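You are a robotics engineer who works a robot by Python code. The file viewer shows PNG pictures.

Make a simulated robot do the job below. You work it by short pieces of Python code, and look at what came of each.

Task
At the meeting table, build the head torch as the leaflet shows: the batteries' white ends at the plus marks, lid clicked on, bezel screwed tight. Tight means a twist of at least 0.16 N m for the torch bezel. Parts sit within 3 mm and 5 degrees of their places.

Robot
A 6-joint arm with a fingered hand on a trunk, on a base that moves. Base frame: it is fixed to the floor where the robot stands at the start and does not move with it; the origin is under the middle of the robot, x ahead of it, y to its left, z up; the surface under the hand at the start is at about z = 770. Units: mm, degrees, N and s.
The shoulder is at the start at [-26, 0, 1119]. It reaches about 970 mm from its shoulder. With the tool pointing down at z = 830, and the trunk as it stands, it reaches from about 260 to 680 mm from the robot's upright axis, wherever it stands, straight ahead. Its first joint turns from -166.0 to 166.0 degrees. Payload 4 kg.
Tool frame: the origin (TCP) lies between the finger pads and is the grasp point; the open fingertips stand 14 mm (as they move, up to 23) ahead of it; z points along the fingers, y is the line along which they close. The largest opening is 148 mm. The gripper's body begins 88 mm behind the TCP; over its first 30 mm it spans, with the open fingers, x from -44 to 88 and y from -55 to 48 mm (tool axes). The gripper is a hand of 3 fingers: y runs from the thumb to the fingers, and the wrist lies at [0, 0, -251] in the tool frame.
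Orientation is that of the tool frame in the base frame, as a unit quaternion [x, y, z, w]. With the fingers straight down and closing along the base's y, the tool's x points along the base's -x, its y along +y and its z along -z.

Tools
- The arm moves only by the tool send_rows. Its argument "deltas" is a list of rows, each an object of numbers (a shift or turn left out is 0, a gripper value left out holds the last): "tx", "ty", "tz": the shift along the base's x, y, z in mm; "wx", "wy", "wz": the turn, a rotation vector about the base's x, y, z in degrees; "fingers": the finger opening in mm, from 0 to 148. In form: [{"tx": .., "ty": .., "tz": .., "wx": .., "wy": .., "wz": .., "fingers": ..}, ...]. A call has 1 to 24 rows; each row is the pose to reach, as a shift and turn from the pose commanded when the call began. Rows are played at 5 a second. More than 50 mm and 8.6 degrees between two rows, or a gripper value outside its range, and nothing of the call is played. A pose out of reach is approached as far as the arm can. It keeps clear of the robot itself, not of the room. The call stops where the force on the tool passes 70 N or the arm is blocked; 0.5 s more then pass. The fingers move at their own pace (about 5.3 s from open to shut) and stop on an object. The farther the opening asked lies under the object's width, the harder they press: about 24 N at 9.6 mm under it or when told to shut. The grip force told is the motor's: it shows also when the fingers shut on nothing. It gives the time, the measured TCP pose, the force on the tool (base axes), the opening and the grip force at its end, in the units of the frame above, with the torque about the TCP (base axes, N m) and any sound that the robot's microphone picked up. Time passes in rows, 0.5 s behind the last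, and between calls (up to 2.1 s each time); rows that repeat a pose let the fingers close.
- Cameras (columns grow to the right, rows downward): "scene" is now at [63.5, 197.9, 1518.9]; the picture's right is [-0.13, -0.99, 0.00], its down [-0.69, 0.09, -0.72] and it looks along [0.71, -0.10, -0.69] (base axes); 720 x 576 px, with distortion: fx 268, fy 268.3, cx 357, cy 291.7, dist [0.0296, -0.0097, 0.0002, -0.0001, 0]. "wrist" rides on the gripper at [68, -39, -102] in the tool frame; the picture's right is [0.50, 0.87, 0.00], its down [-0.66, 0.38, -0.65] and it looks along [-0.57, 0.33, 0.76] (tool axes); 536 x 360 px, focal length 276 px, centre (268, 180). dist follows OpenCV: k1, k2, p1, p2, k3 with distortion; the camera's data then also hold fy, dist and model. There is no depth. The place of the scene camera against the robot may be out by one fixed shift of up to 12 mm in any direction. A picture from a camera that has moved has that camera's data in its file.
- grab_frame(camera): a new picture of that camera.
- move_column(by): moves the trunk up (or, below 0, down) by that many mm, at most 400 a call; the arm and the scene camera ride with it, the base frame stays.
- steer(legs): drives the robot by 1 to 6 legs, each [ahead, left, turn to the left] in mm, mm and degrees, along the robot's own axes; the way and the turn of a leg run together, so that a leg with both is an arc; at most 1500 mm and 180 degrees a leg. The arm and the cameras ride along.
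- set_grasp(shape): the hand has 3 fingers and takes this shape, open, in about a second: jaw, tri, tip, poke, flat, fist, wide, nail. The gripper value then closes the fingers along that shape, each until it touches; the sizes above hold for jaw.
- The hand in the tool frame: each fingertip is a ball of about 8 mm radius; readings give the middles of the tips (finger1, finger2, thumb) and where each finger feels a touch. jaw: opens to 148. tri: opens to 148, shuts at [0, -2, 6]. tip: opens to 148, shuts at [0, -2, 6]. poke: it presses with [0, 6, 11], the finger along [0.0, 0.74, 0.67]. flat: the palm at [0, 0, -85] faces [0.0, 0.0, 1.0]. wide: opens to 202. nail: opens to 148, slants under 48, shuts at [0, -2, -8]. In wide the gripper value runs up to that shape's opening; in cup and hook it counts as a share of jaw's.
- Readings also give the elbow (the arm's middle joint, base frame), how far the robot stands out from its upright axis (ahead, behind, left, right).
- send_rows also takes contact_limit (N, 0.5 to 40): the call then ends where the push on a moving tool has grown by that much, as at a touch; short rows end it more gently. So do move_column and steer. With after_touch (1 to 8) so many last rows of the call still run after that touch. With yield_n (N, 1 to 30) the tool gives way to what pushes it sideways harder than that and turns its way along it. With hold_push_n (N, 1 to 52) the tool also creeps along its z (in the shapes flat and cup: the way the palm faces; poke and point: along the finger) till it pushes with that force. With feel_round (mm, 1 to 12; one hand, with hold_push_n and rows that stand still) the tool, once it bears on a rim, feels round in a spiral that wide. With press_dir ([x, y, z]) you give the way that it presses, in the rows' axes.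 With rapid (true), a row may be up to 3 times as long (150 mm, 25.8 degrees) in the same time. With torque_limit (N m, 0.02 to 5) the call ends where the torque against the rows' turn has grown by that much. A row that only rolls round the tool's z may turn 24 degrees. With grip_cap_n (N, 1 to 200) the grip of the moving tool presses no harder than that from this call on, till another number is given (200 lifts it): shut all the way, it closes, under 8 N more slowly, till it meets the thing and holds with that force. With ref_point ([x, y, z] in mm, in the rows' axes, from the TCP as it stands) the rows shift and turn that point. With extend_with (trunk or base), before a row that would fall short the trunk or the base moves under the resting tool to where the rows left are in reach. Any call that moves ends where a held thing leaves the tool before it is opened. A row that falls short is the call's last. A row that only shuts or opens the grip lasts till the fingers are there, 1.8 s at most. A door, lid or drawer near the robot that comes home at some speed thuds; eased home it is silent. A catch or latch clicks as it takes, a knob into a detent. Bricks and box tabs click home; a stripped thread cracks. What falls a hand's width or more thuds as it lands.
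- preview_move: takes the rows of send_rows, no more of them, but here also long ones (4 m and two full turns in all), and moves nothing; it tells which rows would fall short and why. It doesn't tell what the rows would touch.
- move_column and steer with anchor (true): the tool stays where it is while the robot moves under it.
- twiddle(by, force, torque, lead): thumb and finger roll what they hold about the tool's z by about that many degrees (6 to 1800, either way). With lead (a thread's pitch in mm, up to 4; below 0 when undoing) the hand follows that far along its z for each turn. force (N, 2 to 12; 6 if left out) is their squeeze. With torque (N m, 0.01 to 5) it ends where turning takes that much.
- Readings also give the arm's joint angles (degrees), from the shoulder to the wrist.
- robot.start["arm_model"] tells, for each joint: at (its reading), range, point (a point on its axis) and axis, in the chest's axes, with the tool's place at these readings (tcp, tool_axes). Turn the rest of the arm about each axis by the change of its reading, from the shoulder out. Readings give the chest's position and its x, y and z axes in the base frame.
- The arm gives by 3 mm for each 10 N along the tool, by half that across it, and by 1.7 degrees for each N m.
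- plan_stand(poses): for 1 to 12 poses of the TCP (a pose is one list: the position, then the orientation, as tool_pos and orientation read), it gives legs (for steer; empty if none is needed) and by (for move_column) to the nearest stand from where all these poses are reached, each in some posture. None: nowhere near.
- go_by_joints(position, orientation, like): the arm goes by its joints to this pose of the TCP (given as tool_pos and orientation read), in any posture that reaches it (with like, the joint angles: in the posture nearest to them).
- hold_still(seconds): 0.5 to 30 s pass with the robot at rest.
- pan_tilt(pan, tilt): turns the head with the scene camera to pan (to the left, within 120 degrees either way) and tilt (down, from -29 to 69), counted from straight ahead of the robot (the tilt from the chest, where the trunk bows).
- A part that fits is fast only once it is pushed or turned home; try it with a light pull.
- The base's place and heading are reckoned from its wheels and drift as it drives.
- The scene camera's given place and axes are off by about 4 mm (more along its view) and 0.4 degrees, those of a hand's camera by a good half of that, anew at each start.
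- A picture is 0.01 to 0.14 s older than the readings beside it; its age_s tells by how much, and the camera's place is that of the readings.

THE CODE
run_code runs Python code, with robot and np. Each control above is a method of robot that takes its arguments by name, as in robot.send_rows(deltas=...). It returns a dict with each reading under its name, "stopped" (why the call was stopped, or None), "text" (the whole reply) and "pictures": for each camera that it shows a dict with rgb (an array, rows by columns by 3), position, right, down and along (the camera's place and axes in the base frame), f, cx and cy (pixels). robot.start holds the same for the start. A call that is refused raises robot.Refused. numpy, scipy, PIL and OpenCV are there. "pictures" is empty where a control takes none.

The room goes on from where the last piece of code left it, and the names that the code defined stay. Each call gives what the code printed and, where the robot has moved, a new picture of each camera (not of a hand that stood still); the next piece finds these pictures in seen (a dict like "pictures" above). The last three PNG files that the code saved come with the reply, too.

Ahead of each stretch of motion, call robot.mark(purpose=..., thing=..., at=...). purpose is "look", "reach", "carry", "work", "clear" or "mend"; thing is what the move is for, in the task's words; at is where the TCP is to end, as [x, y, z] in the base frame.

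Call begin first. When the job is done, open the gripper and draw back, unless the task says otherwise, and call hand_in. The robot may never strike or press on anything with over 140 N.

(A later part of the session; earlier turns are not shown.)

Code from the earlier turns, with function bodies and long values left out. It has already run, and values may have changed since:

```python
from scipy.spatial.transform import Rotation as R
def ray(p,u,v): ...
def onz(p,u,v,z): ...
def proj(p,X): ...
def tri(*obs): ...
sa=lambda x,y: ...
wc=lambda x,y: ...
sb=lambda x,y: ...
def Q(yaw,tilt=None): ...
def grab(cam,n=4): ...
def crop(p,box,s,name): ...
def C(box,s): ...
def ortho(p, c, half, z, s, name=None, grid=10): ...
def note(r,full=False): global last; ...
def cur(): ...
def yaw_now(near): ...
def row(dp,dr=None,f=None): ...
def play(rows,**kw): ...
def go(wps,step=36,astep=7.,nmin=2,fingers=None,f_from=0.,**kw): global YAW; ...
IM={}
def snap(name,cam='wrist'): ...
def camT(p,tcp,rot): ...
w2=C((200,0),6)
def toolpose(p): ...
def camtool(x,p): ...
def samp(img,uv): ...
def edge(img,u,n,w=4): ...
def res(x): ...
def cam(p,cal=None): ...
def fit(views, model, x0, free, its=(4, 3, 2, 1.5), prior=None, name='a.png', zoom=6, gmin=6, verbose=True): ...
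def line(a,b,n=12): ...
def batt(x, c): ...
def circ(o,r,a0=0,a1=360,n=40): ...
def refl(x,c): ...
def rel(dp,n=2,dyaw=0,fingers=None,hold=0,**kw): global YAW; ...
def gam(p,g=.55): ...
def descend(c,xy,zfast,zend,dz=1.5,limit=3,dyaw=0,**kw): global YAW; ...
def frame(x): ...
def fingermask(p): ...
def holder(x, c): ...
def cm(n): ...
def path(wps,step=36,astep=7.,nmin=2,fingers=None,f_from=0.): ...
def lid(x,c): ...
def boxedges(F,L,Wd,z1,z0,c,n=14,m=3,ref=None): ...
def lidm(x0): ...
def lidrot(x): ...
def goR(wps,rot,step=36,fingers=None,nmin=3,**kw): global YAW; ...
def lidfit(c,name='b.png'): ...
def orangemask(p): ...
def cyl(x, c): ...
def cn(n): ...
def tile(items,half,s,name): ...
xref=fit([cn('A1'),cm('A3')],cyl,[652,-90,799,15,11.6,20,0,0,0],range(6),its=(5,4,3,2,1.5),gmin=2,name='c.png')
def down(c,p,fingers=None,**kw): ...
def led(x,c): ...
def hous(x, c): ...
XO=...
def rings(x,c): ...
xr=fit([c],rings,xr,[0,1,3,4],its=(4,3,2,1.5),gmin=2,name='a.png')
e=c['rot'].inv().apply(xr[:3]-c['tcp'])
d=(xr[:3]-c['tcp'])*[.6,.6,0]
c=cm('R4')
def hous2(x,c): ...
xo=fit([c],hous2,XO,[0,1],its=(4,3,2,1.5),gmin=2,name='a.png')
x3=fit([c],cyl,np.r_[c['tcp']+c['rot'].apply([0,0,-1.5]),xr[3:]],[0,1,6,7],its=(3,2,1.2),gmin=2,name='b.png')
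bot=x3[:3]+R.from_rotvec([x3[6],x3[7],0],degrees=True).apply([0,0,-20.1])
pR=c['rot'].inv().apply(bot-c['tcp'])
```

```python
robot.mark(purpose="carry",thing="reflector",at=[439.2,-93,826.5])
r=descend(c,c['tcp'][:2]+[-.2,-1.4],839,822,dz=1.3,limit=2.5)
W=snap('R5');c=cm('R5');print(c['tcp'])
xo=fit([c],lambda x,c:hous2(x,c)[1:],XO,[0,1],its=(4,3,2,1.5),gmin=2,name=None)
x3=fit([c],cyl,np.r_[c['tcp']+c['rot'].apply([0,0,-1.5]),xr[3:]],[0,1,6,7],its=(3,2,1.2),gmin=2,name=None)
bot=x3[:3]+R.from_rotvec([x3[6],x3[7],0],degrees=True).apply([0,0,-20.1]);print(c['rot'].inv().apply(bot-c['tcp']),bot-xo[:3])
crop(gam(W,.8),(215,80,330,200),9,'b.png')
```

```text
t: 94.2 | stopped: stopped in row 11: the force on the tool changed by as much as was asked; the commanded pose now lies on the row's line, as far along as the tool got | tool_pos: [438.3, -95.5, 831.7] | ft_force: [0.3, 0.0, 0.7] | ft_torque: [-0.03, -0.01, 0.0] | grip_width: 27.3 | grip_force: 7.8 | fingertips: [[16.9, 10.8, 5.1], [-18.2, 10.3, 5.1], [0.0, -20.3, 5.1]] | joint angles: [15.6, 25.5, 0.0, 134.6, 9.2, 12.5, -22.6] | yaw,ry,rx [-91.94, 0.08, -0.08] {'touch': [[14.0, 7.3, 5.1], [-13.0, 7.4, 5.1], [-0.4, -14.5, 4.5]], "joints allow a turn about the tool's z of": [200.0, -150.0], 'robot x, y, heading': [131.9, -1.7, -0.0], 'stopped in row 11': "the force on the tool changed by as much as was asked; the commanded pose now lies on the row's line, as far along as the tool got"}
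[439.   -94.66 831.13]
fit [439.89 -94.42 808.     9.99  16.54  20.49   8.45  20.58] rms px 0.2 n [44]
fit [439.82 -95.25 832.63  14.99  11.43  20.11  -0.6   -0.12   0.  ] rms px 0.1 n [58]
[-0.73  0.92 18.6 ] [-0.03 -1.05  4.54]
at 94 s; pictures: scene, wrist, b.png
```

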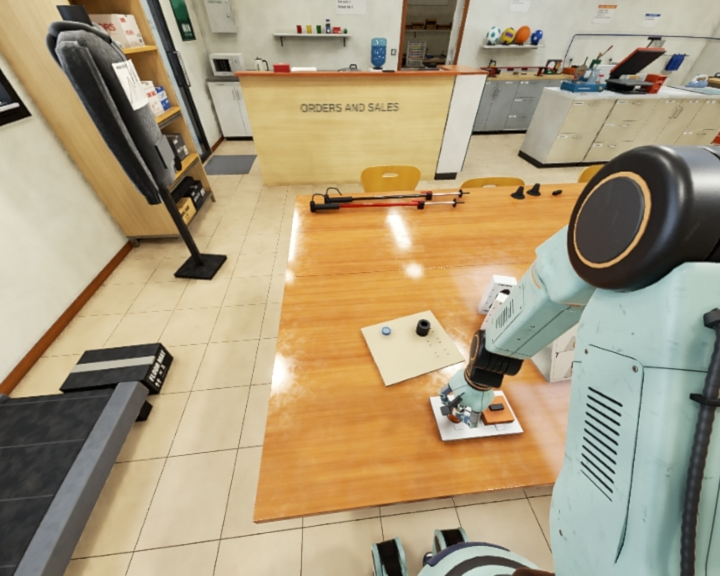

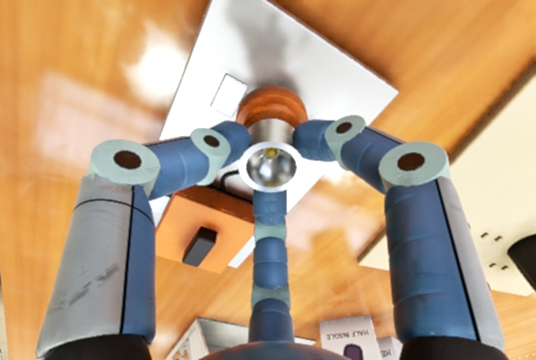

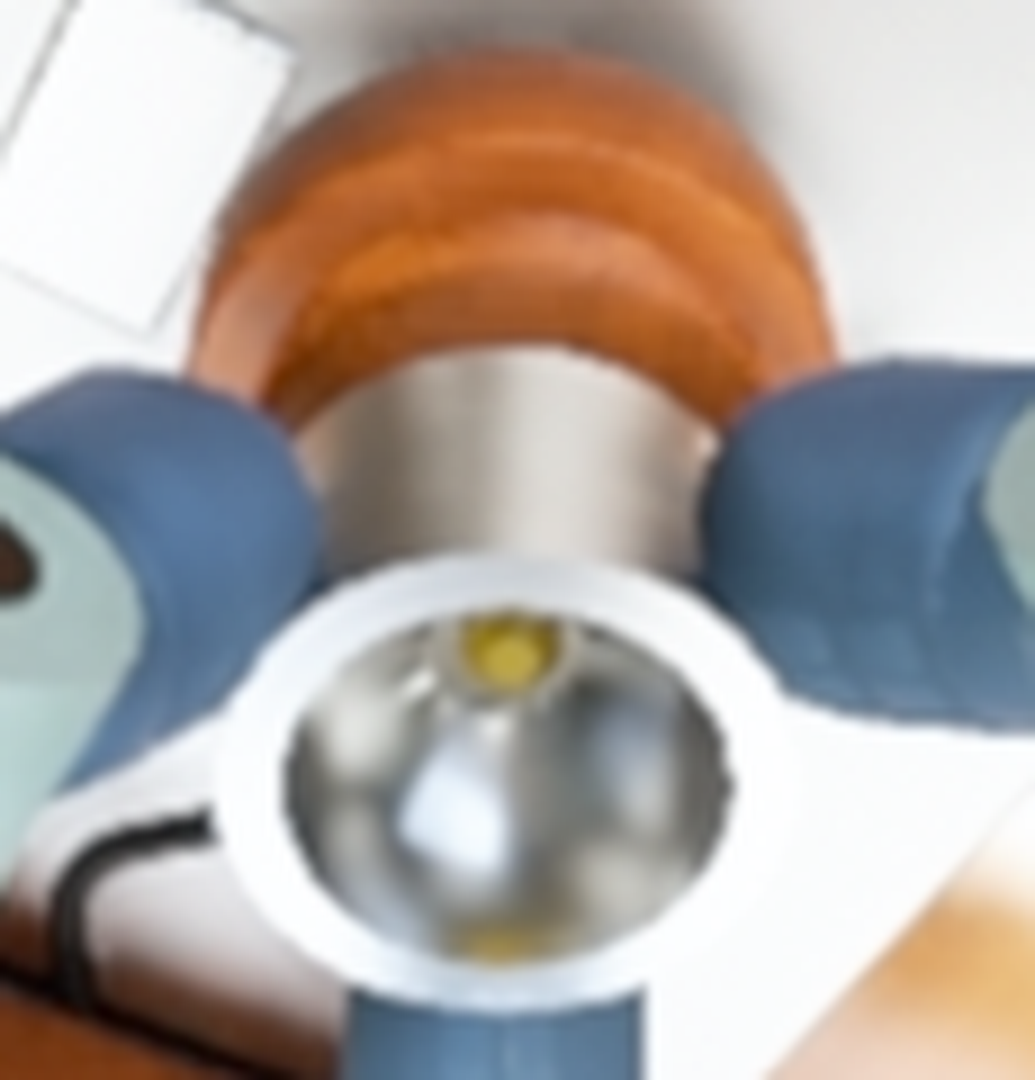

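```python
ca=cn('A1');o,d=ray(ca,*w2(815,285));t=((xref[:2]-o[:2])@d[:2])/(d[:2]@d[:2]);dep=xref[2]-(o+t*d)[2];print('hole below top',dep)
cl=cn('L2');q=onz(cl,*C((385,0),10)(578,452),786);
xlens=fit([cl],cyl,np.r_[q,15,11,7,0,0,0],[0,1,3,4,5],its=(3,2,1.5),gmin=3,name='a.png')
assert dep>10.5
robot.mark(purpose="clear",thing="reflector",at=[439,-94.5,862])
r=play([row([0,0,0],f=38),row([0,0,8]),row([0,0,20]),row([0,0,31])])
W=snap('R6');c=cm('R6');print(c['tcp'])
xo=fit([c],lambda x,c:hous2(x,c)[1:],XO,[0,1],its=(4,3,2,1.5),gmin=2,name=None)
x3=fit([c],cyl,np.r_[xo[:2],832.6,xr[3:]],[0,1,6,7],its=(3,2,1.2),gmin=2,name='b.png');print(x3[:3]-xo[:3])
```

```text
hole below top 13.898856936328684
fit [733.7   21.89 786.    15.21  11.45   7.93   0.     0.     0.  ] rms px 0.08 n [108]
t: 96.0 | stopped: None | tool_pos: [438.0, -94.4, 861.5] | ft_force: [-0.8, -0.5, 0.2] | ft_torque: [0.0, -0.03, 0.01] | grip_width: 37.5 | grip_force: 0.0 | fingertips: [[22.7, 13.4, 6.3], [-22.7, 13.2, 5.8], [-0.9, -27.6, 5.7]] | joint angles: [15.7, 20.4, 0.0, 134.9, 6.8, 17.2, -20.3] | yaw,ry,rx [-91.94, 0.08, -0.08] {"joints allow a turn about the tool's z of": [190.0, -150.0], 'robot x, y, heading': [131.8, -1.7, -0.0]}
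[438.57 -94.56 861.03]
fit [439.18 -94.6  808.     9.99  16.54  20.49   8.45  20.58] rms px 0.17 n [54]
fit [439.16 -95.39 832.6   14.99  11.43  20.11  -0.24  -0.11   0.  ] rms px 0.16 n [100]
[-0.02 -0.8  24.6 ]
at 96 s; pictures: scene, wrist, a.png, b.png
```

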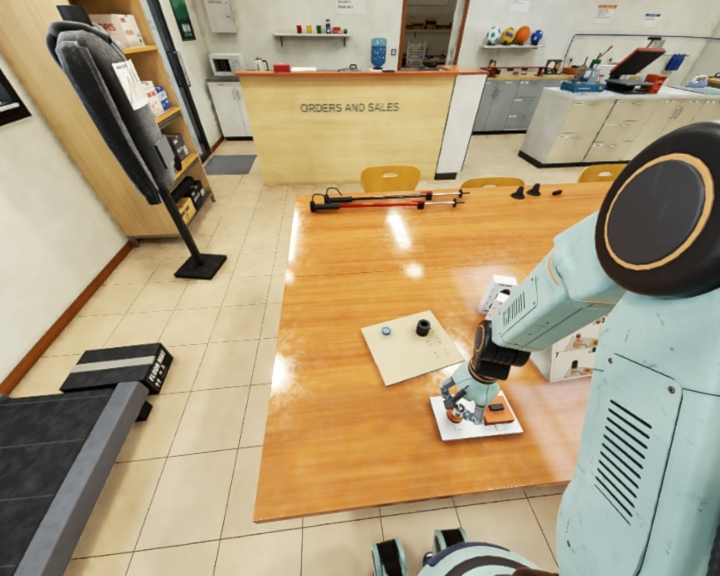

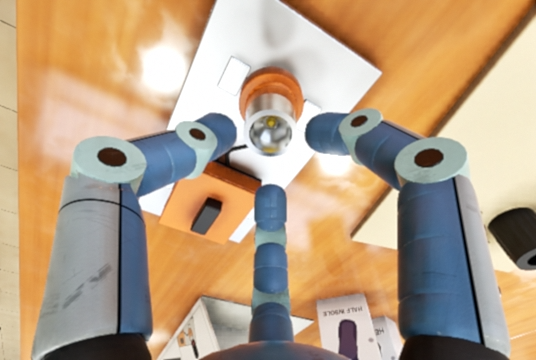

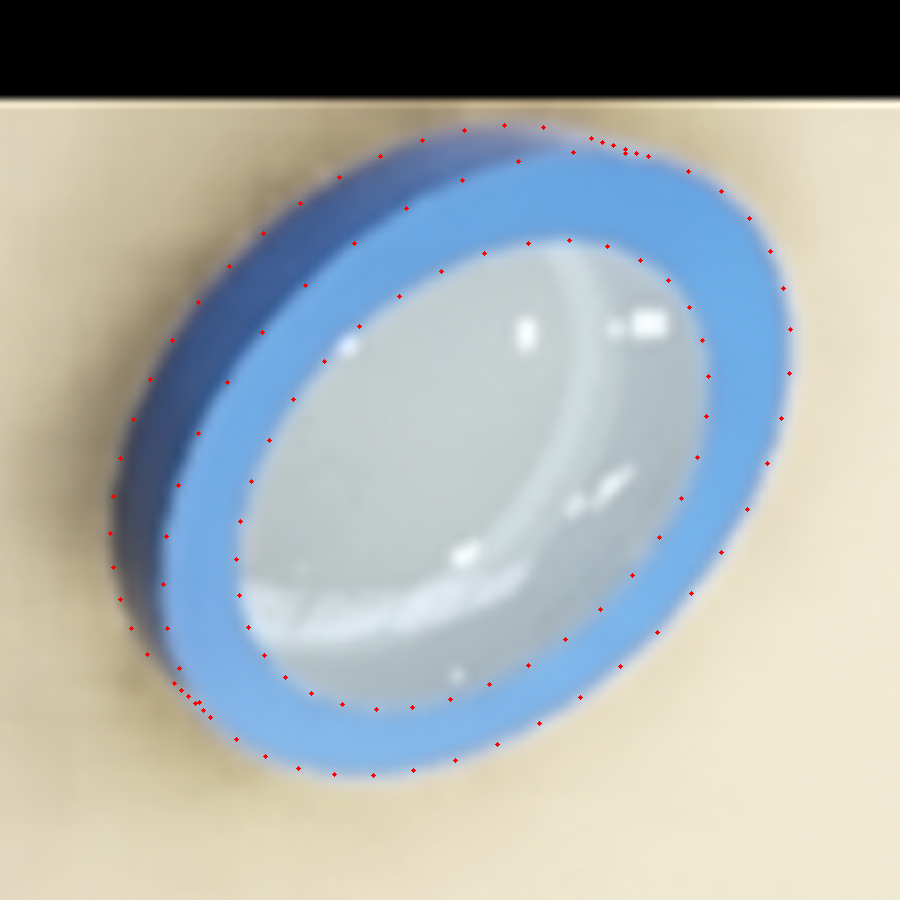

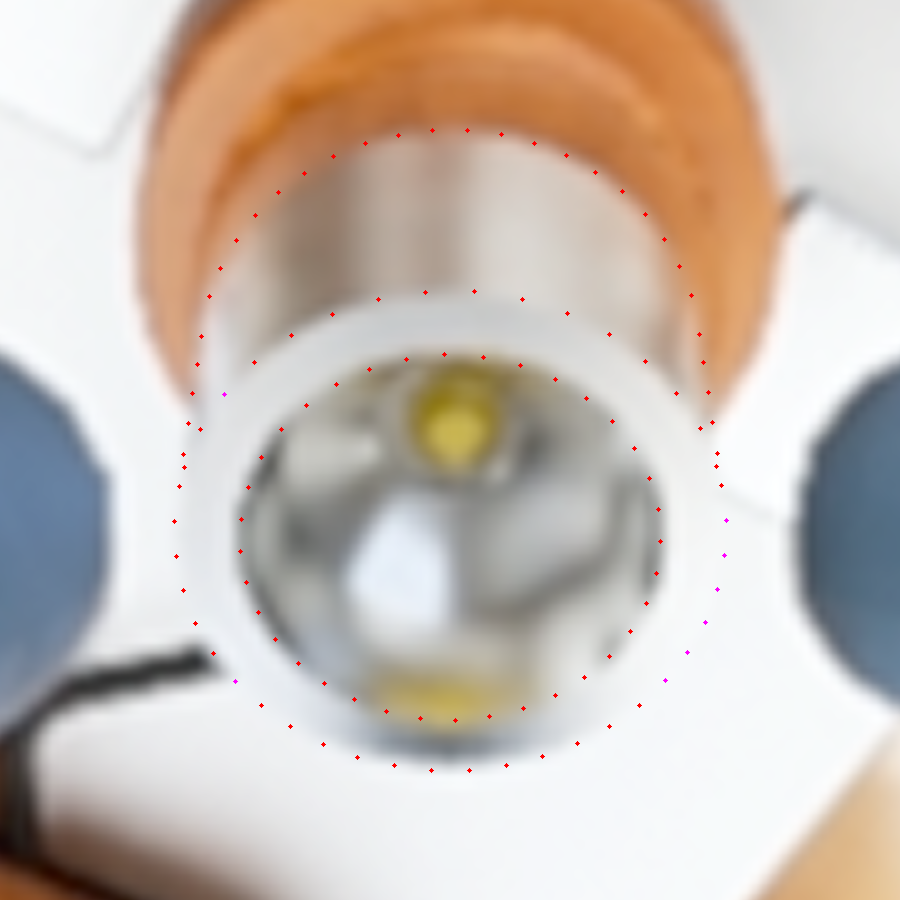

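```python
XR=x3.copy();XOR=xo.copy()
robot.mark(purpose="reach",thing="lens",at=[733.5,22,822])
r=go([(590,-35,862,-92),(733.5,22,822,-92)],fingers=42)
W=snap('N1');c=cn('N1');print(c['tcp'])
xn=fit([c],cyl,xlens,[0,1,3,4,5],its=(5,4,3,2,1.5),gmin=2,name='a.png')
xx=fit([c,cn('L2'),cn('L1')],cyl,xn,range(6),its=(3,2,1.5),gmin=2,name=None)
tile([(n,[733.5,22,783]) for n in('A2','A3','C2','D2','R2','B2')],24,440,'b.png')
```

```text
t: 98.5 | stopped: None | tool_pos: [734.7, 22.2, 822.1] | ft_force: [-0.2, 0.4, 0.1] | ft_torque: [0.0, -0.03, 0.04] | grip_width: 41.3 | grip_force: 0.1 | fingertips: [[25.4, 13.7, 5.5], [-25.2, 13.8, 6.6], [0.3, -28.9, 5.5]] | joint angles: [-2.0, 52.3, 0.0, 70.9, -0.2, 48.7, 4.0] | yaw,ry,rx [-91.94, -0.16, -0.0] {"joints allow a turn about the tool's z of": [160.0, -170.0], 'robot x, y, heading': [131.8, -1.7, -0.0]}
[734.43  22.36 821.61]
fit [734.24  21.72 786.    15.22  11.56   7.87   0.     0.     0.  ] rms px 0.1 n [108]
fit [734.14  21.56 785.11  15.31  11.54   7.92   0.     0.     0.  ] rms px 0.28 n [108, 108, 104]
at 99 s; pictures: scene, wrist, a.png, b.png
```

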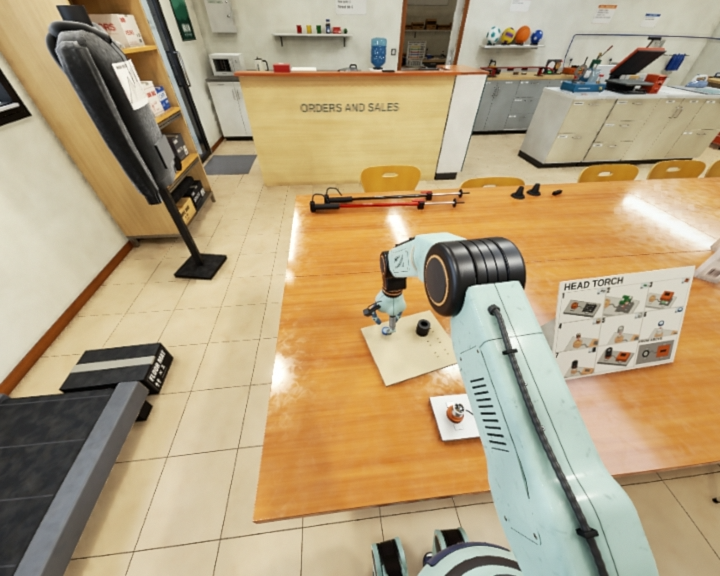

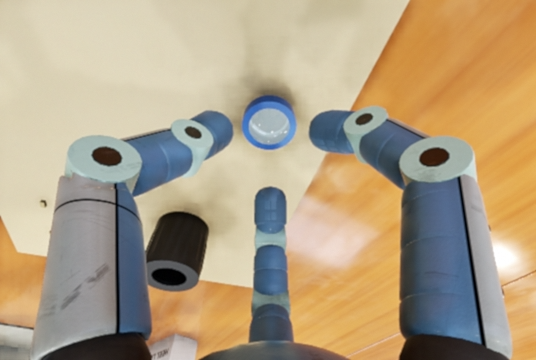

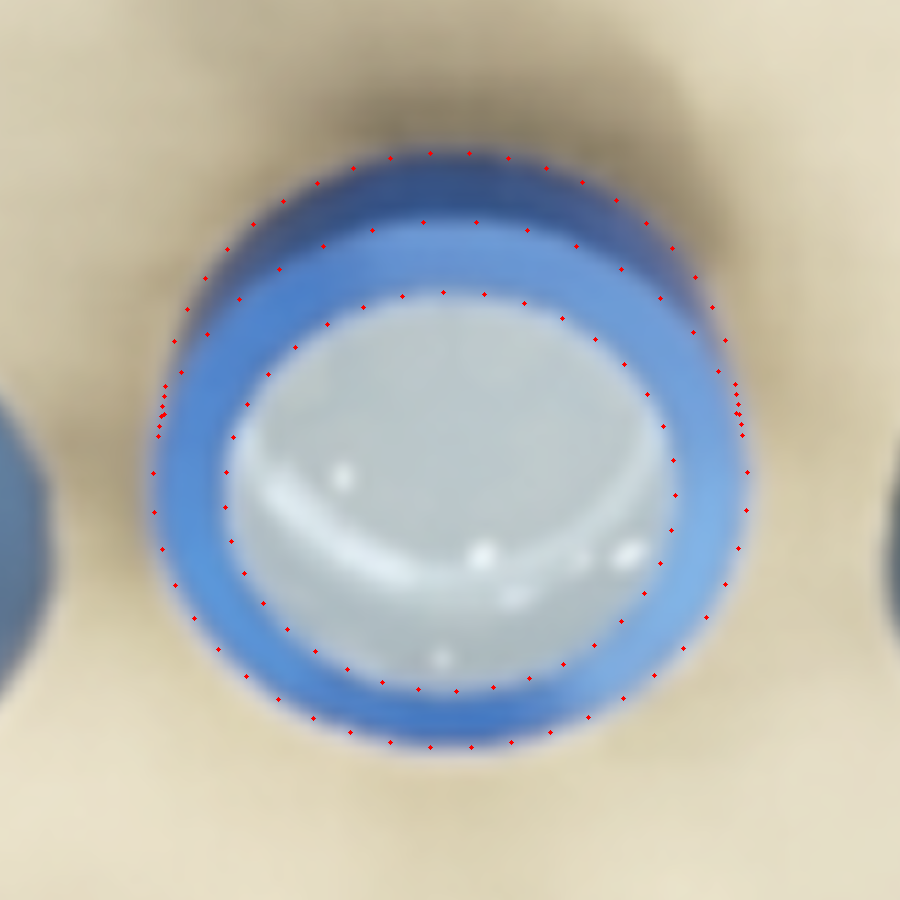

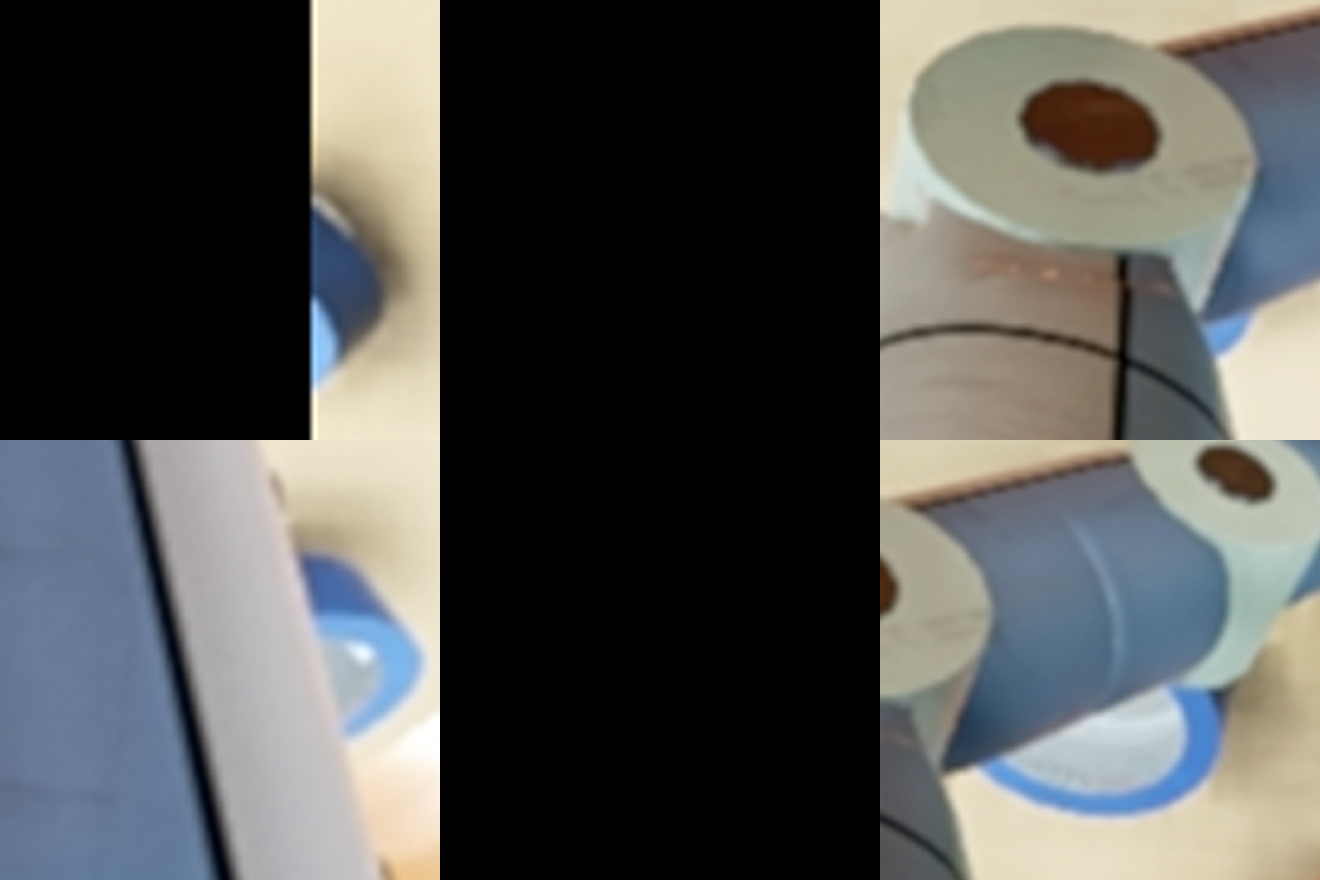

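```python
robot.mark(purpose="reach",thing="lens",at=[733.6,22.9,793])
r=descend(c,(733.5,22.9),797,790.5,dz=1.2,limit=2.5)
W=snap('N2');c=cn('N2');print(c['tcp'])
xn=fit([c],cyl,[733.5,22.9,788.5,15,11.4,7.8,0,0,0],[0,1,3,4,5],its=(5,4,3,2,1.5),gmin=2,name='a.png')
print(c['rot'].inv().apply(xn[:3]-c['tcp']))
xx=fit([cn('N1'),cn('W1')],cyl,xn,range(6),its=(3,2,1.5),gmin=2,name='b.png')
```

```text
t: 101.2 | stopped: stopped in row 8: the force on the tool changed by as much as was asked; the commanded pose now lies on the row's line, as far along as the tool got | tool_pos: [733.6, 22.3, 794.1] | ft_force: [0.9, 0.5, 0.8] | ft_torque: [-0.03, -0.03, 0.02] | grip_width: 41.7 | grip_force: 0.0 | fingertips: [[25.4, 13.7, 5.5], [-25.2, 13.8, 6.6], [0.3, -28.9, 5.5]] | joint angles: [-2.1, 55.1, 0.0, 70.5, -0.2, 46.3, 4.0] | yaw,ry,rx [-91.94, -0.24, 0.08] {'touch': [None, [-25.9, 12.9, 15.2], None], "joints allow a turn about the tool's z of": [160.0, -170.0], 'robot x, y, heading': [131.9, -1.7, -0.0], 'stopped in row 8': "the force on the tool changed by as much as was asked; the commanded pose now lies on the row's line, as far along as the tool got"}
[733.54  23.07 793.57]
fit [733.72  23.09 788.5   15.08  11.35   7.73   0.     0.     0.  ] rms px 0.12 n [108]
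[0.02 0.15 5.07]
fit [732.68  24.62 791.77  14.61  11.1    7.28   0.     0.     0.  ] rms px 0.17 n [108, 108]
at 101 s; pictures: scene, wrist, a.png, b.png
```

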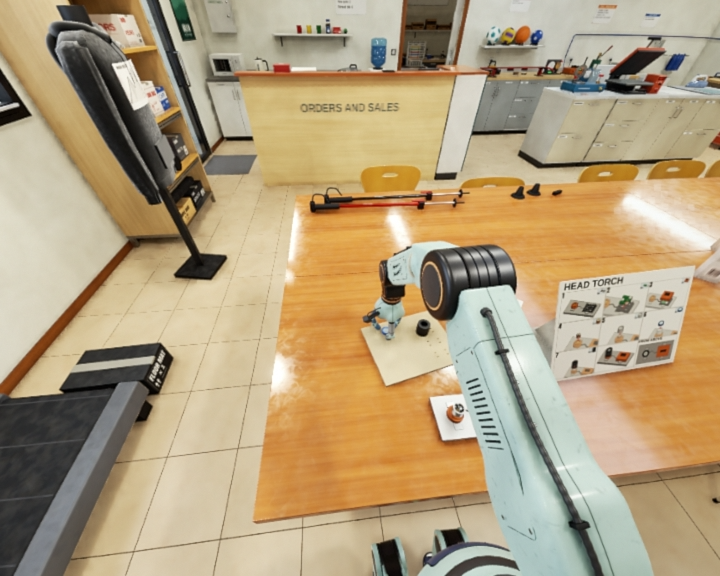

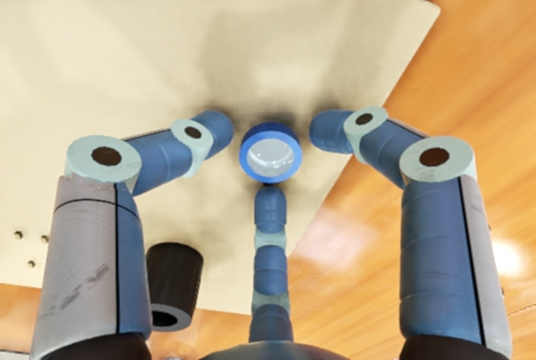

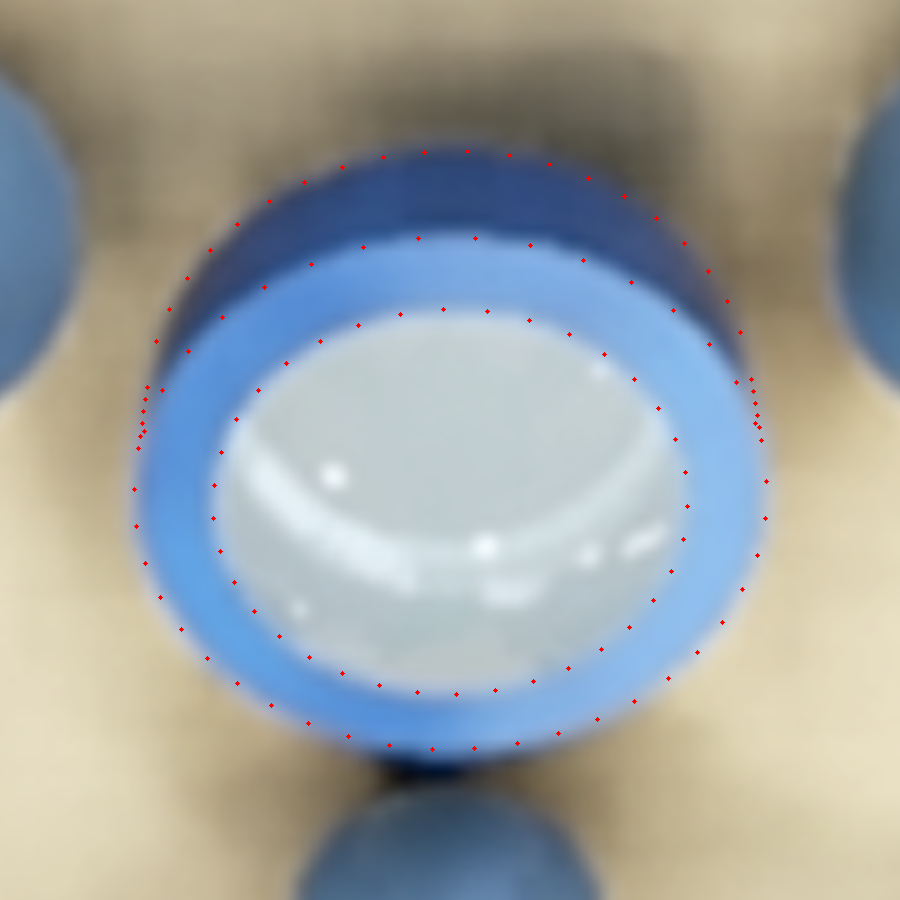

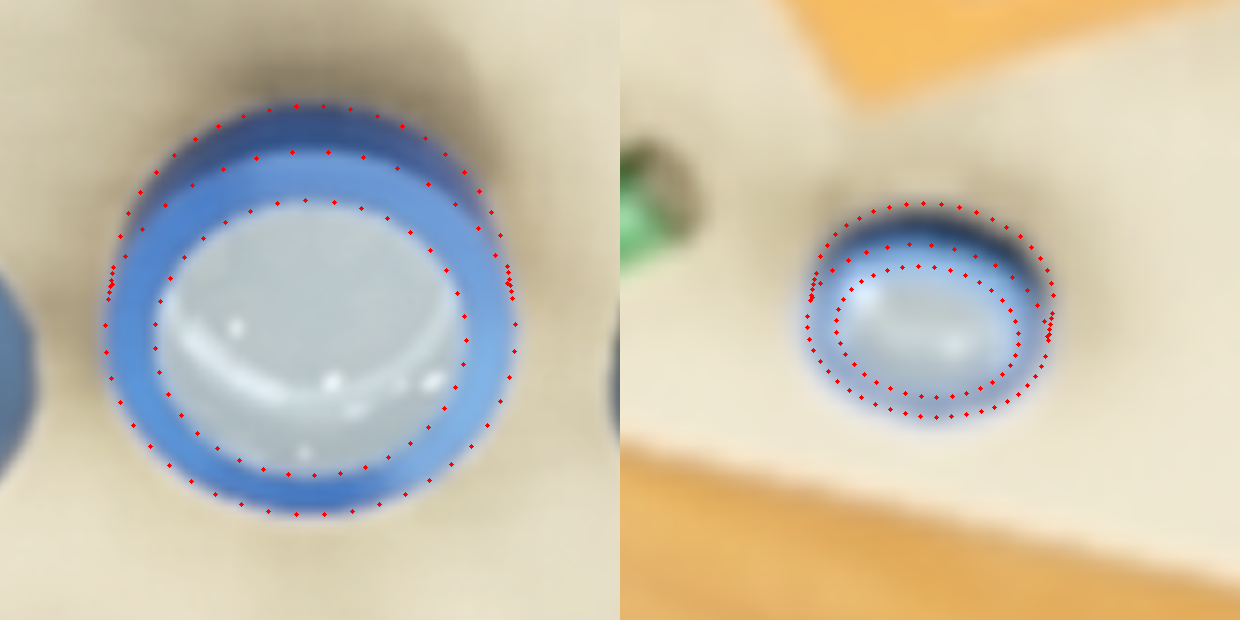

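```python
r=rel([0,0,0],n=1,fingers=20,hold=1,grip_cap_n=8)
robot.mark(purpose="carry",thing="lens",at=[439,-94.5,860])
r=rel([0,0,30],n=3)
W=snap('N3');c=cn('N3')
def lensm(x,c):
    o=x[:3];r_,ri,H=x[3:6];ro=R.from_rotvec([x[6],x[7],0],degrees=True)
    v=ro.inv().apply(c['position']-o);az=np.degrees(np.arctan2(v[1],v[0]))
    return [o+ro.apply(L) for L in [circ([0,0,0],ri,0,350,36),circ([0,0,-H],r_,az-35,az+35,12),circ([0,0,0],r_,az-35,az+35,10),circ([0,0,0],r_,az+100,az+140,8),circ([0,0,0],r_,az-140,az-100,8)]]
xn=fit([cn('N2')],lensm,[733.4,23.7,789.5,15,11.3,7.7,0,0,0],[0,1,3,4,5],its=(2,1.2),gmin=2,name=None)
x3=fit([c],lensm,np.r_[c['tcp']+c['rot'].apply([0,0,3.5]),xn[3:]],[0,1,2,6,7],its=(4,3,2,1.2),gmin=2,name='b.png')
print(c['rot'].inv().apply(x3[:3]-c['tcp']))
```

```text
t: 102.2 | stopped: None | tool_pos: [733.7, 22.3, 793.9] | ft_force: [0.9, -0.1, 0.2] | ft_torque: [-0.02, -0.01, -0.05] | grip_width: 30.4 | grip_force: 7.3 | fingertips: [[18.4, 11.0, 5.1], [-17.7, 9.8, 5.2], [-0.3, -20.4, 5.2]] | joint angles: [-2.1, 55.1, 0.0, 70.5, -0.2, 46.3, 4.0] | yaw,ry,rx [-91.94, -0.24, 0.08] {'mean force': [0.11, 0.2, -0.12], 'touch': [[13.4, 7.9, 4.5], [-13.2, 6.1, 4.5], [0.4, -15.1, 5.0]], "joints allow a turn about the tool's z of": [160.0, -170.0], 'robot x, y, heading': [131.9, -1.7, -0.0]}
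t: 103.2 | stopped: None | tool_pos: [732.1, 23.5, 824.7] | ft_force: [0.2, -0.1, 0.3] | ft_torque: [-0.04, 0.0, 0.0] | grip_width: 30.4 | grip_force: 7.6 | fingertips: [[18.4, 11.0, 5.1], [-17.6, 10.1, 5.8], [-0.3, -20.4, 5.2]] | joint angles: [-2.1, 51.9, 0.0, 71.4, -0.2, 48.5, 4.0] | yaw,ry,rx [-91.94, -0.33, 0.16] {'touch': [[12.9, 8.3, 4.4], [-12.6, 5.7, 5.0], [0.7, -15.2, 5.2]], "joints allow a turn about the tool's z of": [160.0, -170.0], 'robot x, y, heading': [131.9, -1.7, -0.0]}
fit [733.33  23.75 789.5   14.94  11.23   7.73   0.     0.     0.  ] rms px 0.08 n [74]
fit [733.7   21.84 819.93  14.94  11.23   7.73  -0.61  -0.8    0.  ] rms px 0.09 n [74]
[-1.05  0.84  4.67]
at 103 s; pictures: scene, wrist, b.png
```

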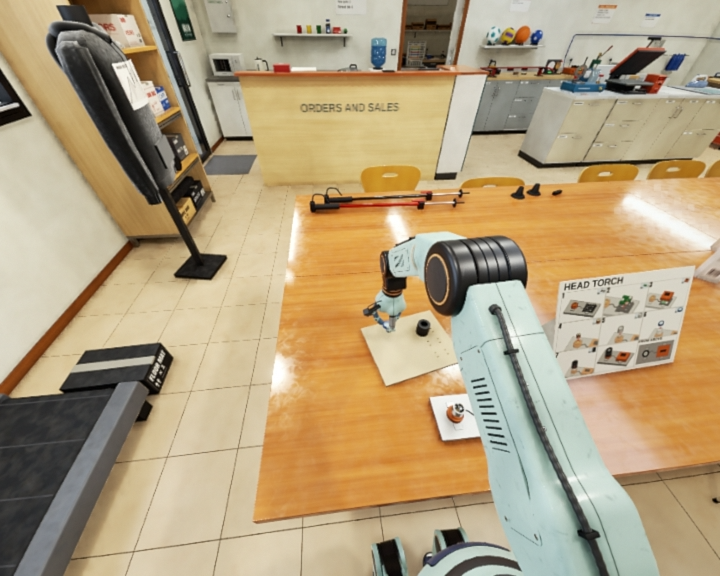

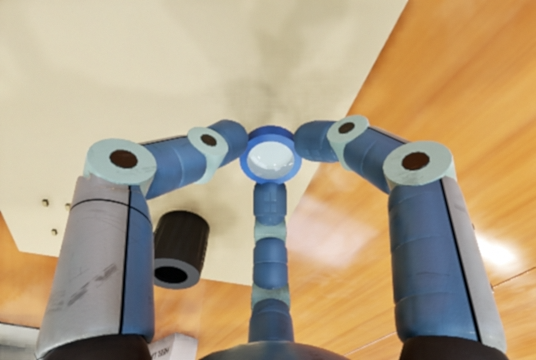

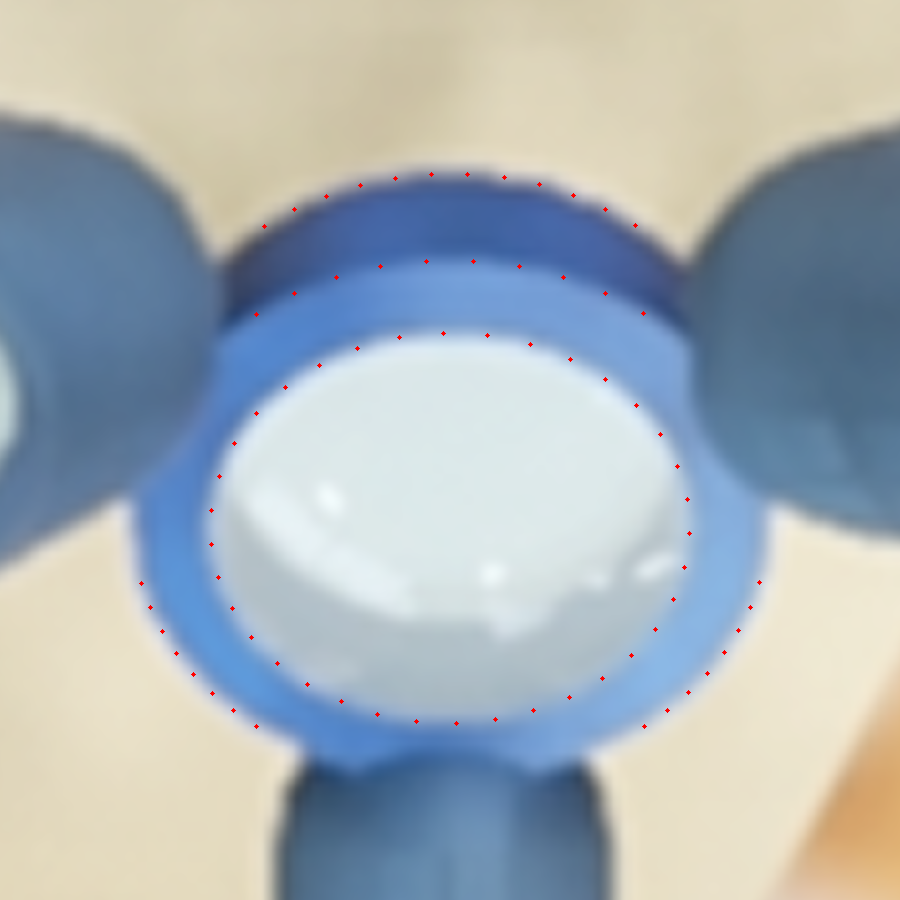

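```python
robot.mark(purpose="carry",thing="lens",at=[438.6,-94.6,858])
r=go([(620,-22,866,-92),(475,-81,876,-92),(438.5,-94.6,858,-92)])
W=snap('N4');c=cm('N4');print(c['tcp'])
xo=fit([c],lambda x,c:hous2(x,c)[1:],XO,[0,1],its=(4,3,2,1.5),gmin=2,name='a.png')
x3=fit([cn('N4')],lensm,np.r_[c['tcp']+c['rot'].apply([-.7,.6,4.2]),xn[3:]],[0,1,6,7],its=(3,2,1.2),gmin=2,name=None)
bot=x3[:3]+R.from_rotvec([x3[6],x3[7],0],degrees=True).apply([0,0,-10.7]);off=bot-(xo[:3]+XR[:3]-XOR[:3]);print(c['rot'].inv().apply(bot-c['tcp']),off)
crop(gam(W,.8),(215,60,330,200),8,'b.png')
```

```text
t: 105.9 | stopped: None | tool_pos: [440.1, -95.3, 857.8] | ft_force: [-0.2, 0.5, -0.1] | ft_torque: [0.04, 0.01, 0.01] | grip_width: 30.4 | grip_force: 7.9 | fingertips: [[18.4, 11.0, 5.1], [-17.3, 9.8, 5.3], [-0.3, -20.4, 5.2]] | joint angles: [15.9, 21.1, 0.0, 134.7, 7.3, 16.7, -21.0] | yaw,ry,rx [-91.78, 0.0, -0.0] {'touch': [[12.2, 7.6, 5.0], [-13.1, 6.4, 5.7], [-0.1, -13.8, 5.5]], "joints allow a turn about the tool's z of": [190.0, -150.0], 'robot x, y, heading': [131.9, -1.7, -0.0]}
[440.2  -94.58 857.58]
fit [439.75 -93.7  808.     9.99  16.54  20.49   8.45  20.58] rms px 0.12 n [54]
fit [440.8  -95.4  853.38  14.94  11.23   7.73  -1.3    1.     0.  ] rms px 0.1 n [74]
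[-1.04  0.44 14.9 ] [ 0.88 -1.15 10.08]
at 106 s; pictures: scene, wrist, a.png, b.png
```

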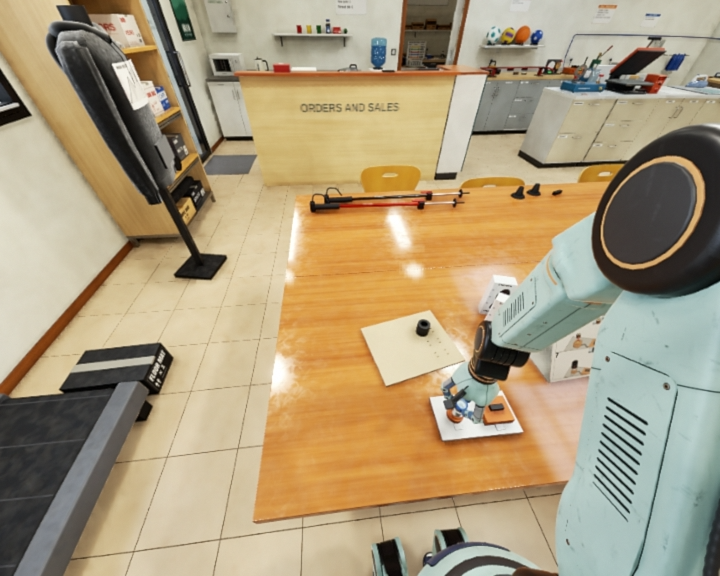

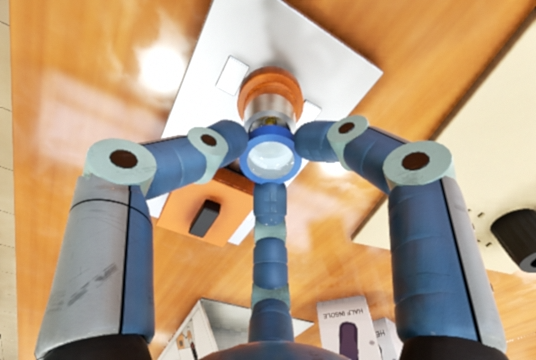

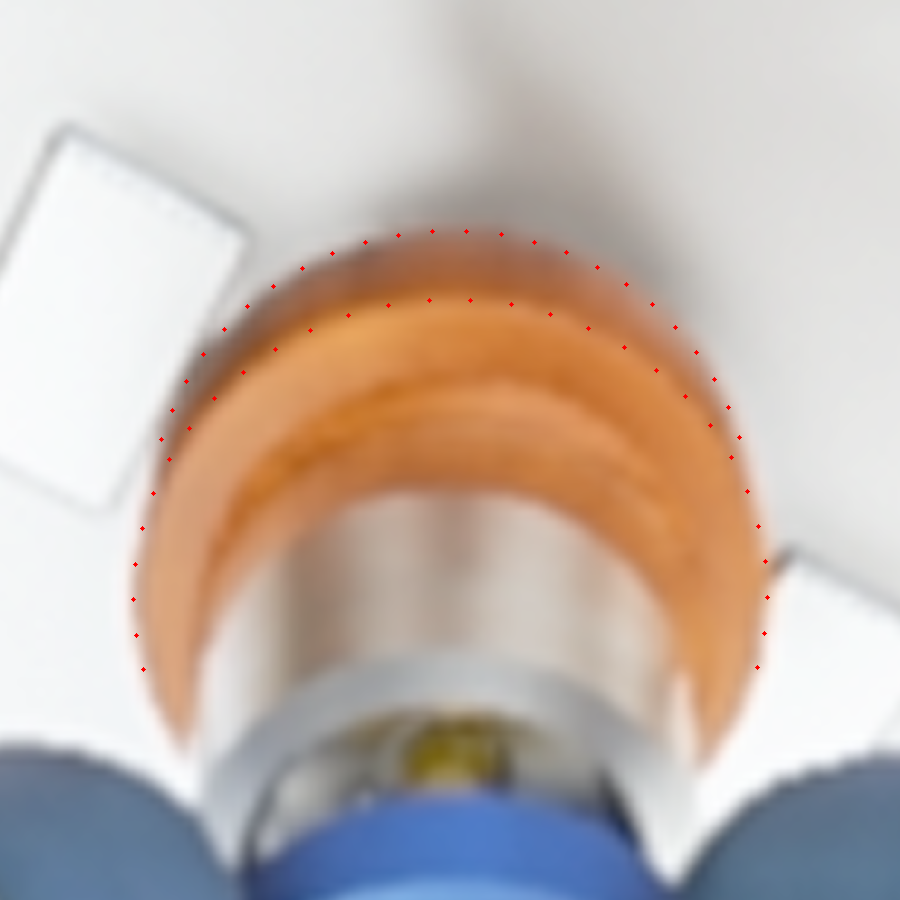

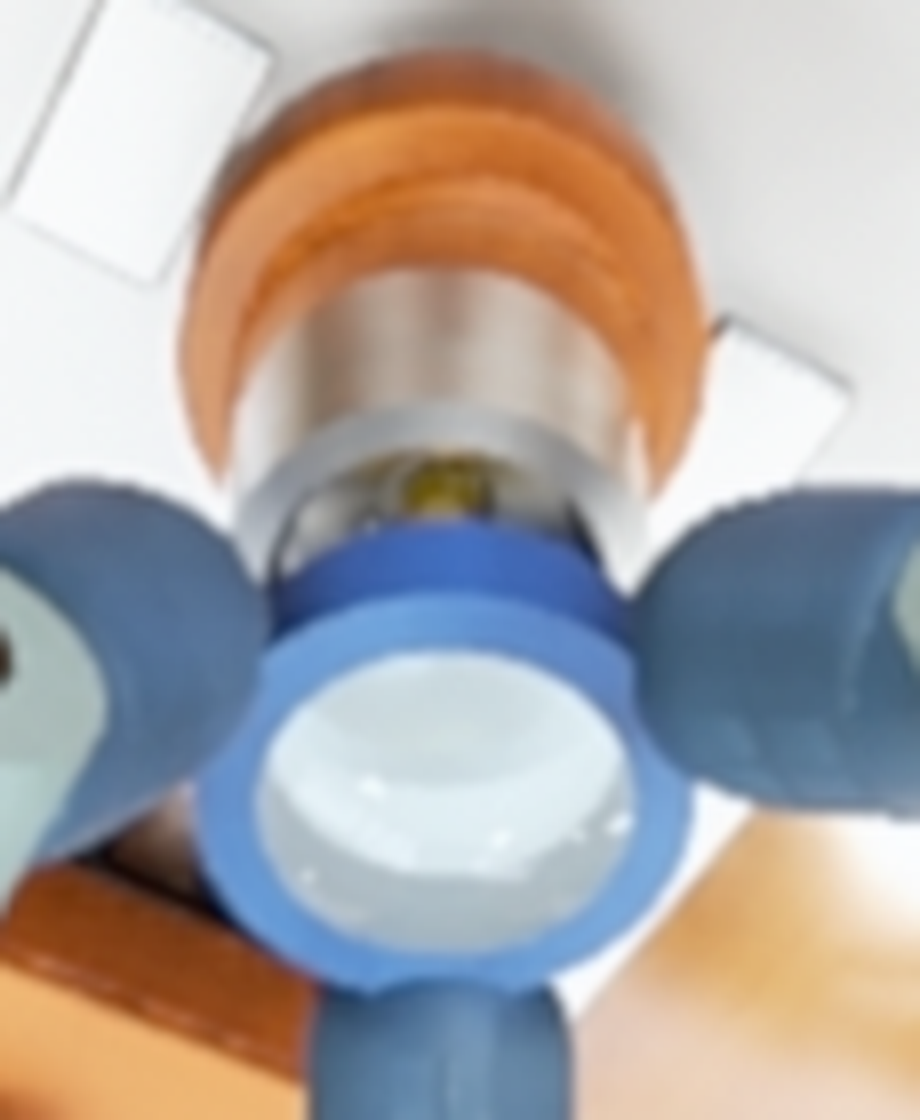

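```python
robot.mark(purpose="carry",thing="lens",at=[439.4,-93.5,844.5])
r=play([row([-.7,1,-3.5]),row([-.8,1.15,-6.5]),row([-.8,1.15,-8.3])])
def reflm(x,c):
    o=x[:3];v=c['position']-o;az=np.degrees(np.arctan2(v[1],v[0]))
    return [circ(o-[0,0,x[5]],x[3],az-65,az+65,26)]
def lensoff(n):
    W=snap(n);c=cm(n);print(c['tcp'])
    xo=fit([c],lambda x,c:hous2(x,c)[1:],XO,[0,1],its=(4,3,2,1.5),gmin=2,name=None)
    xq=fit([c],reflm,np.r_[xo[:3]+XR[:3]-XOR[:3],XR[3:]],[0,1],its=(3,2,1.5),gmin=2,name=None)
    x3=fit([cn(n)],lensm,np.r_[c['tcp']+c['rot'].apply([-.7,.6,4.2]),xn[3:]],[0,1,6,7],its=(3,2,1.2),gmin=2,name=None)
    bot=x3[:3]+R.from_rotvec([x3[6],x3[7],0],degrees=True).apply([0,0,-10.7]);off=bot-(xo[:3]+XR[:3]-XOR[:3]);print(off,bot-xq[:3])
    crop(gam(W,.8),(215,60,330,200),8,'b.png');return c,(off+bot-xq[:3])/2
c,off=lensoff('N5')
if np.hypot(*off[:2])<1.3:
    r=descend(c,c['tcp'][:2]-off[:2]*.7,c['tcp'][2],841,dz=1.0,limit=2)
    c,off=lensoff('N6')
```

```text
t: 106.8 | stopped: None | tool_pos: [438.8, -94.0, 848.6] | ft_force: [0.1, 0.5, -0.4] | ft_torque: [-0.03, 0.03, 0.0] | grip_width: 30.0 | grip_force: 8.8 | fingertips: [[17.7, 9.8, 5.6], [-17.3, 9.8, 5.3], [-0.3, -20.4, 5.2]] | joint angles: [15.5, 22.5, 0.0, 134.8, 7.6, 15.2, -20.9] | yaw,ry,rx [-91.78, 0.08, -0.08] {'touch': [[13.8, 7.3, 4.4], [-12.2, 7.5, 5.0], [0.0, -15.2, 4.2]], "joints allow a turn about the tool's z of": [190.0, -150.0], 'robot x, y, heading': [131.9, -1.7, -0.0]}
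[439.13 -93.47 848.91]
fit [439.42 -94.32 808.     9.99  16.54  20.49   8.45  20.58] rms px 0.17 n [52]
fit [439.51 -95.25 832.6   14.99  11.43  20.11  -0.24  -0.11   0.  ] rms px 0.1 n [26]
fit [439.61 -93.71 844.71  14.94  11.23   7.73  -2.38   1.24   0.  ] rms px 0.06 n [74]
[-0.02  0.96  1.43] [-0.13  1.09  1.43]
t: 108.9 | stopped: stopped in row 7: the force on the tool changed by as much as was asked; the commanded pose now lies on the row's line, as far along as the tool got | tool_pos: [439.1, -95.5, 843.6] | ft_force: [-0.3, 0.0, 0.1] | ft_torque: [0.03, 0.03, 0.03] | grip_width: 30.4 | grip_force: 7.7 | fingertips: [[18.5, 11.4, 5.3], [-16.5, 9.7, 5.2], [-0.3, -20.4, 5.2]] | joint angles: [15.7, 23.4, 0.0, 134.7, 8.1, 14.4, -21.6] | yaw,ry,rx [-91.78, 0.08, -0.08] {'touch': [[13.1, 7.6, 5.0], [-13.5, 5.7, 4.6], [-0.2, -15.4, 4.9]], "joints allow a turn about the tool's z of": [190.0, -150.0], 'robot x, y, heading': [131.9, -1.7, -0.0], 'stopped in row 7': "the force on the tool changed by as much as was asked; the commanded pose now lies on the row's line, as far along as the tool got"}
[439.32 -94.6  843.19]
fit [439.71 -94.31 808.     9.99  16.54  20.49   8.45  20.58] rms px 0.19 n [51]
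fit [439.43 -94.91 832.6   14.99  11.43  20.11  -0.24  -0.11   0.  ] rms px 0.11 n [26]
fit [439.83 -95.36 838.99  14.94  11.23   7.73  -1.2    0.32   0.  ] rms px 0.08 n [74]
[ 0.09 -0.48 -4.3 ] [ 0.34 -0.67 -4.3 ]
at 109 s; pictures: scene, wrist, b.png
```

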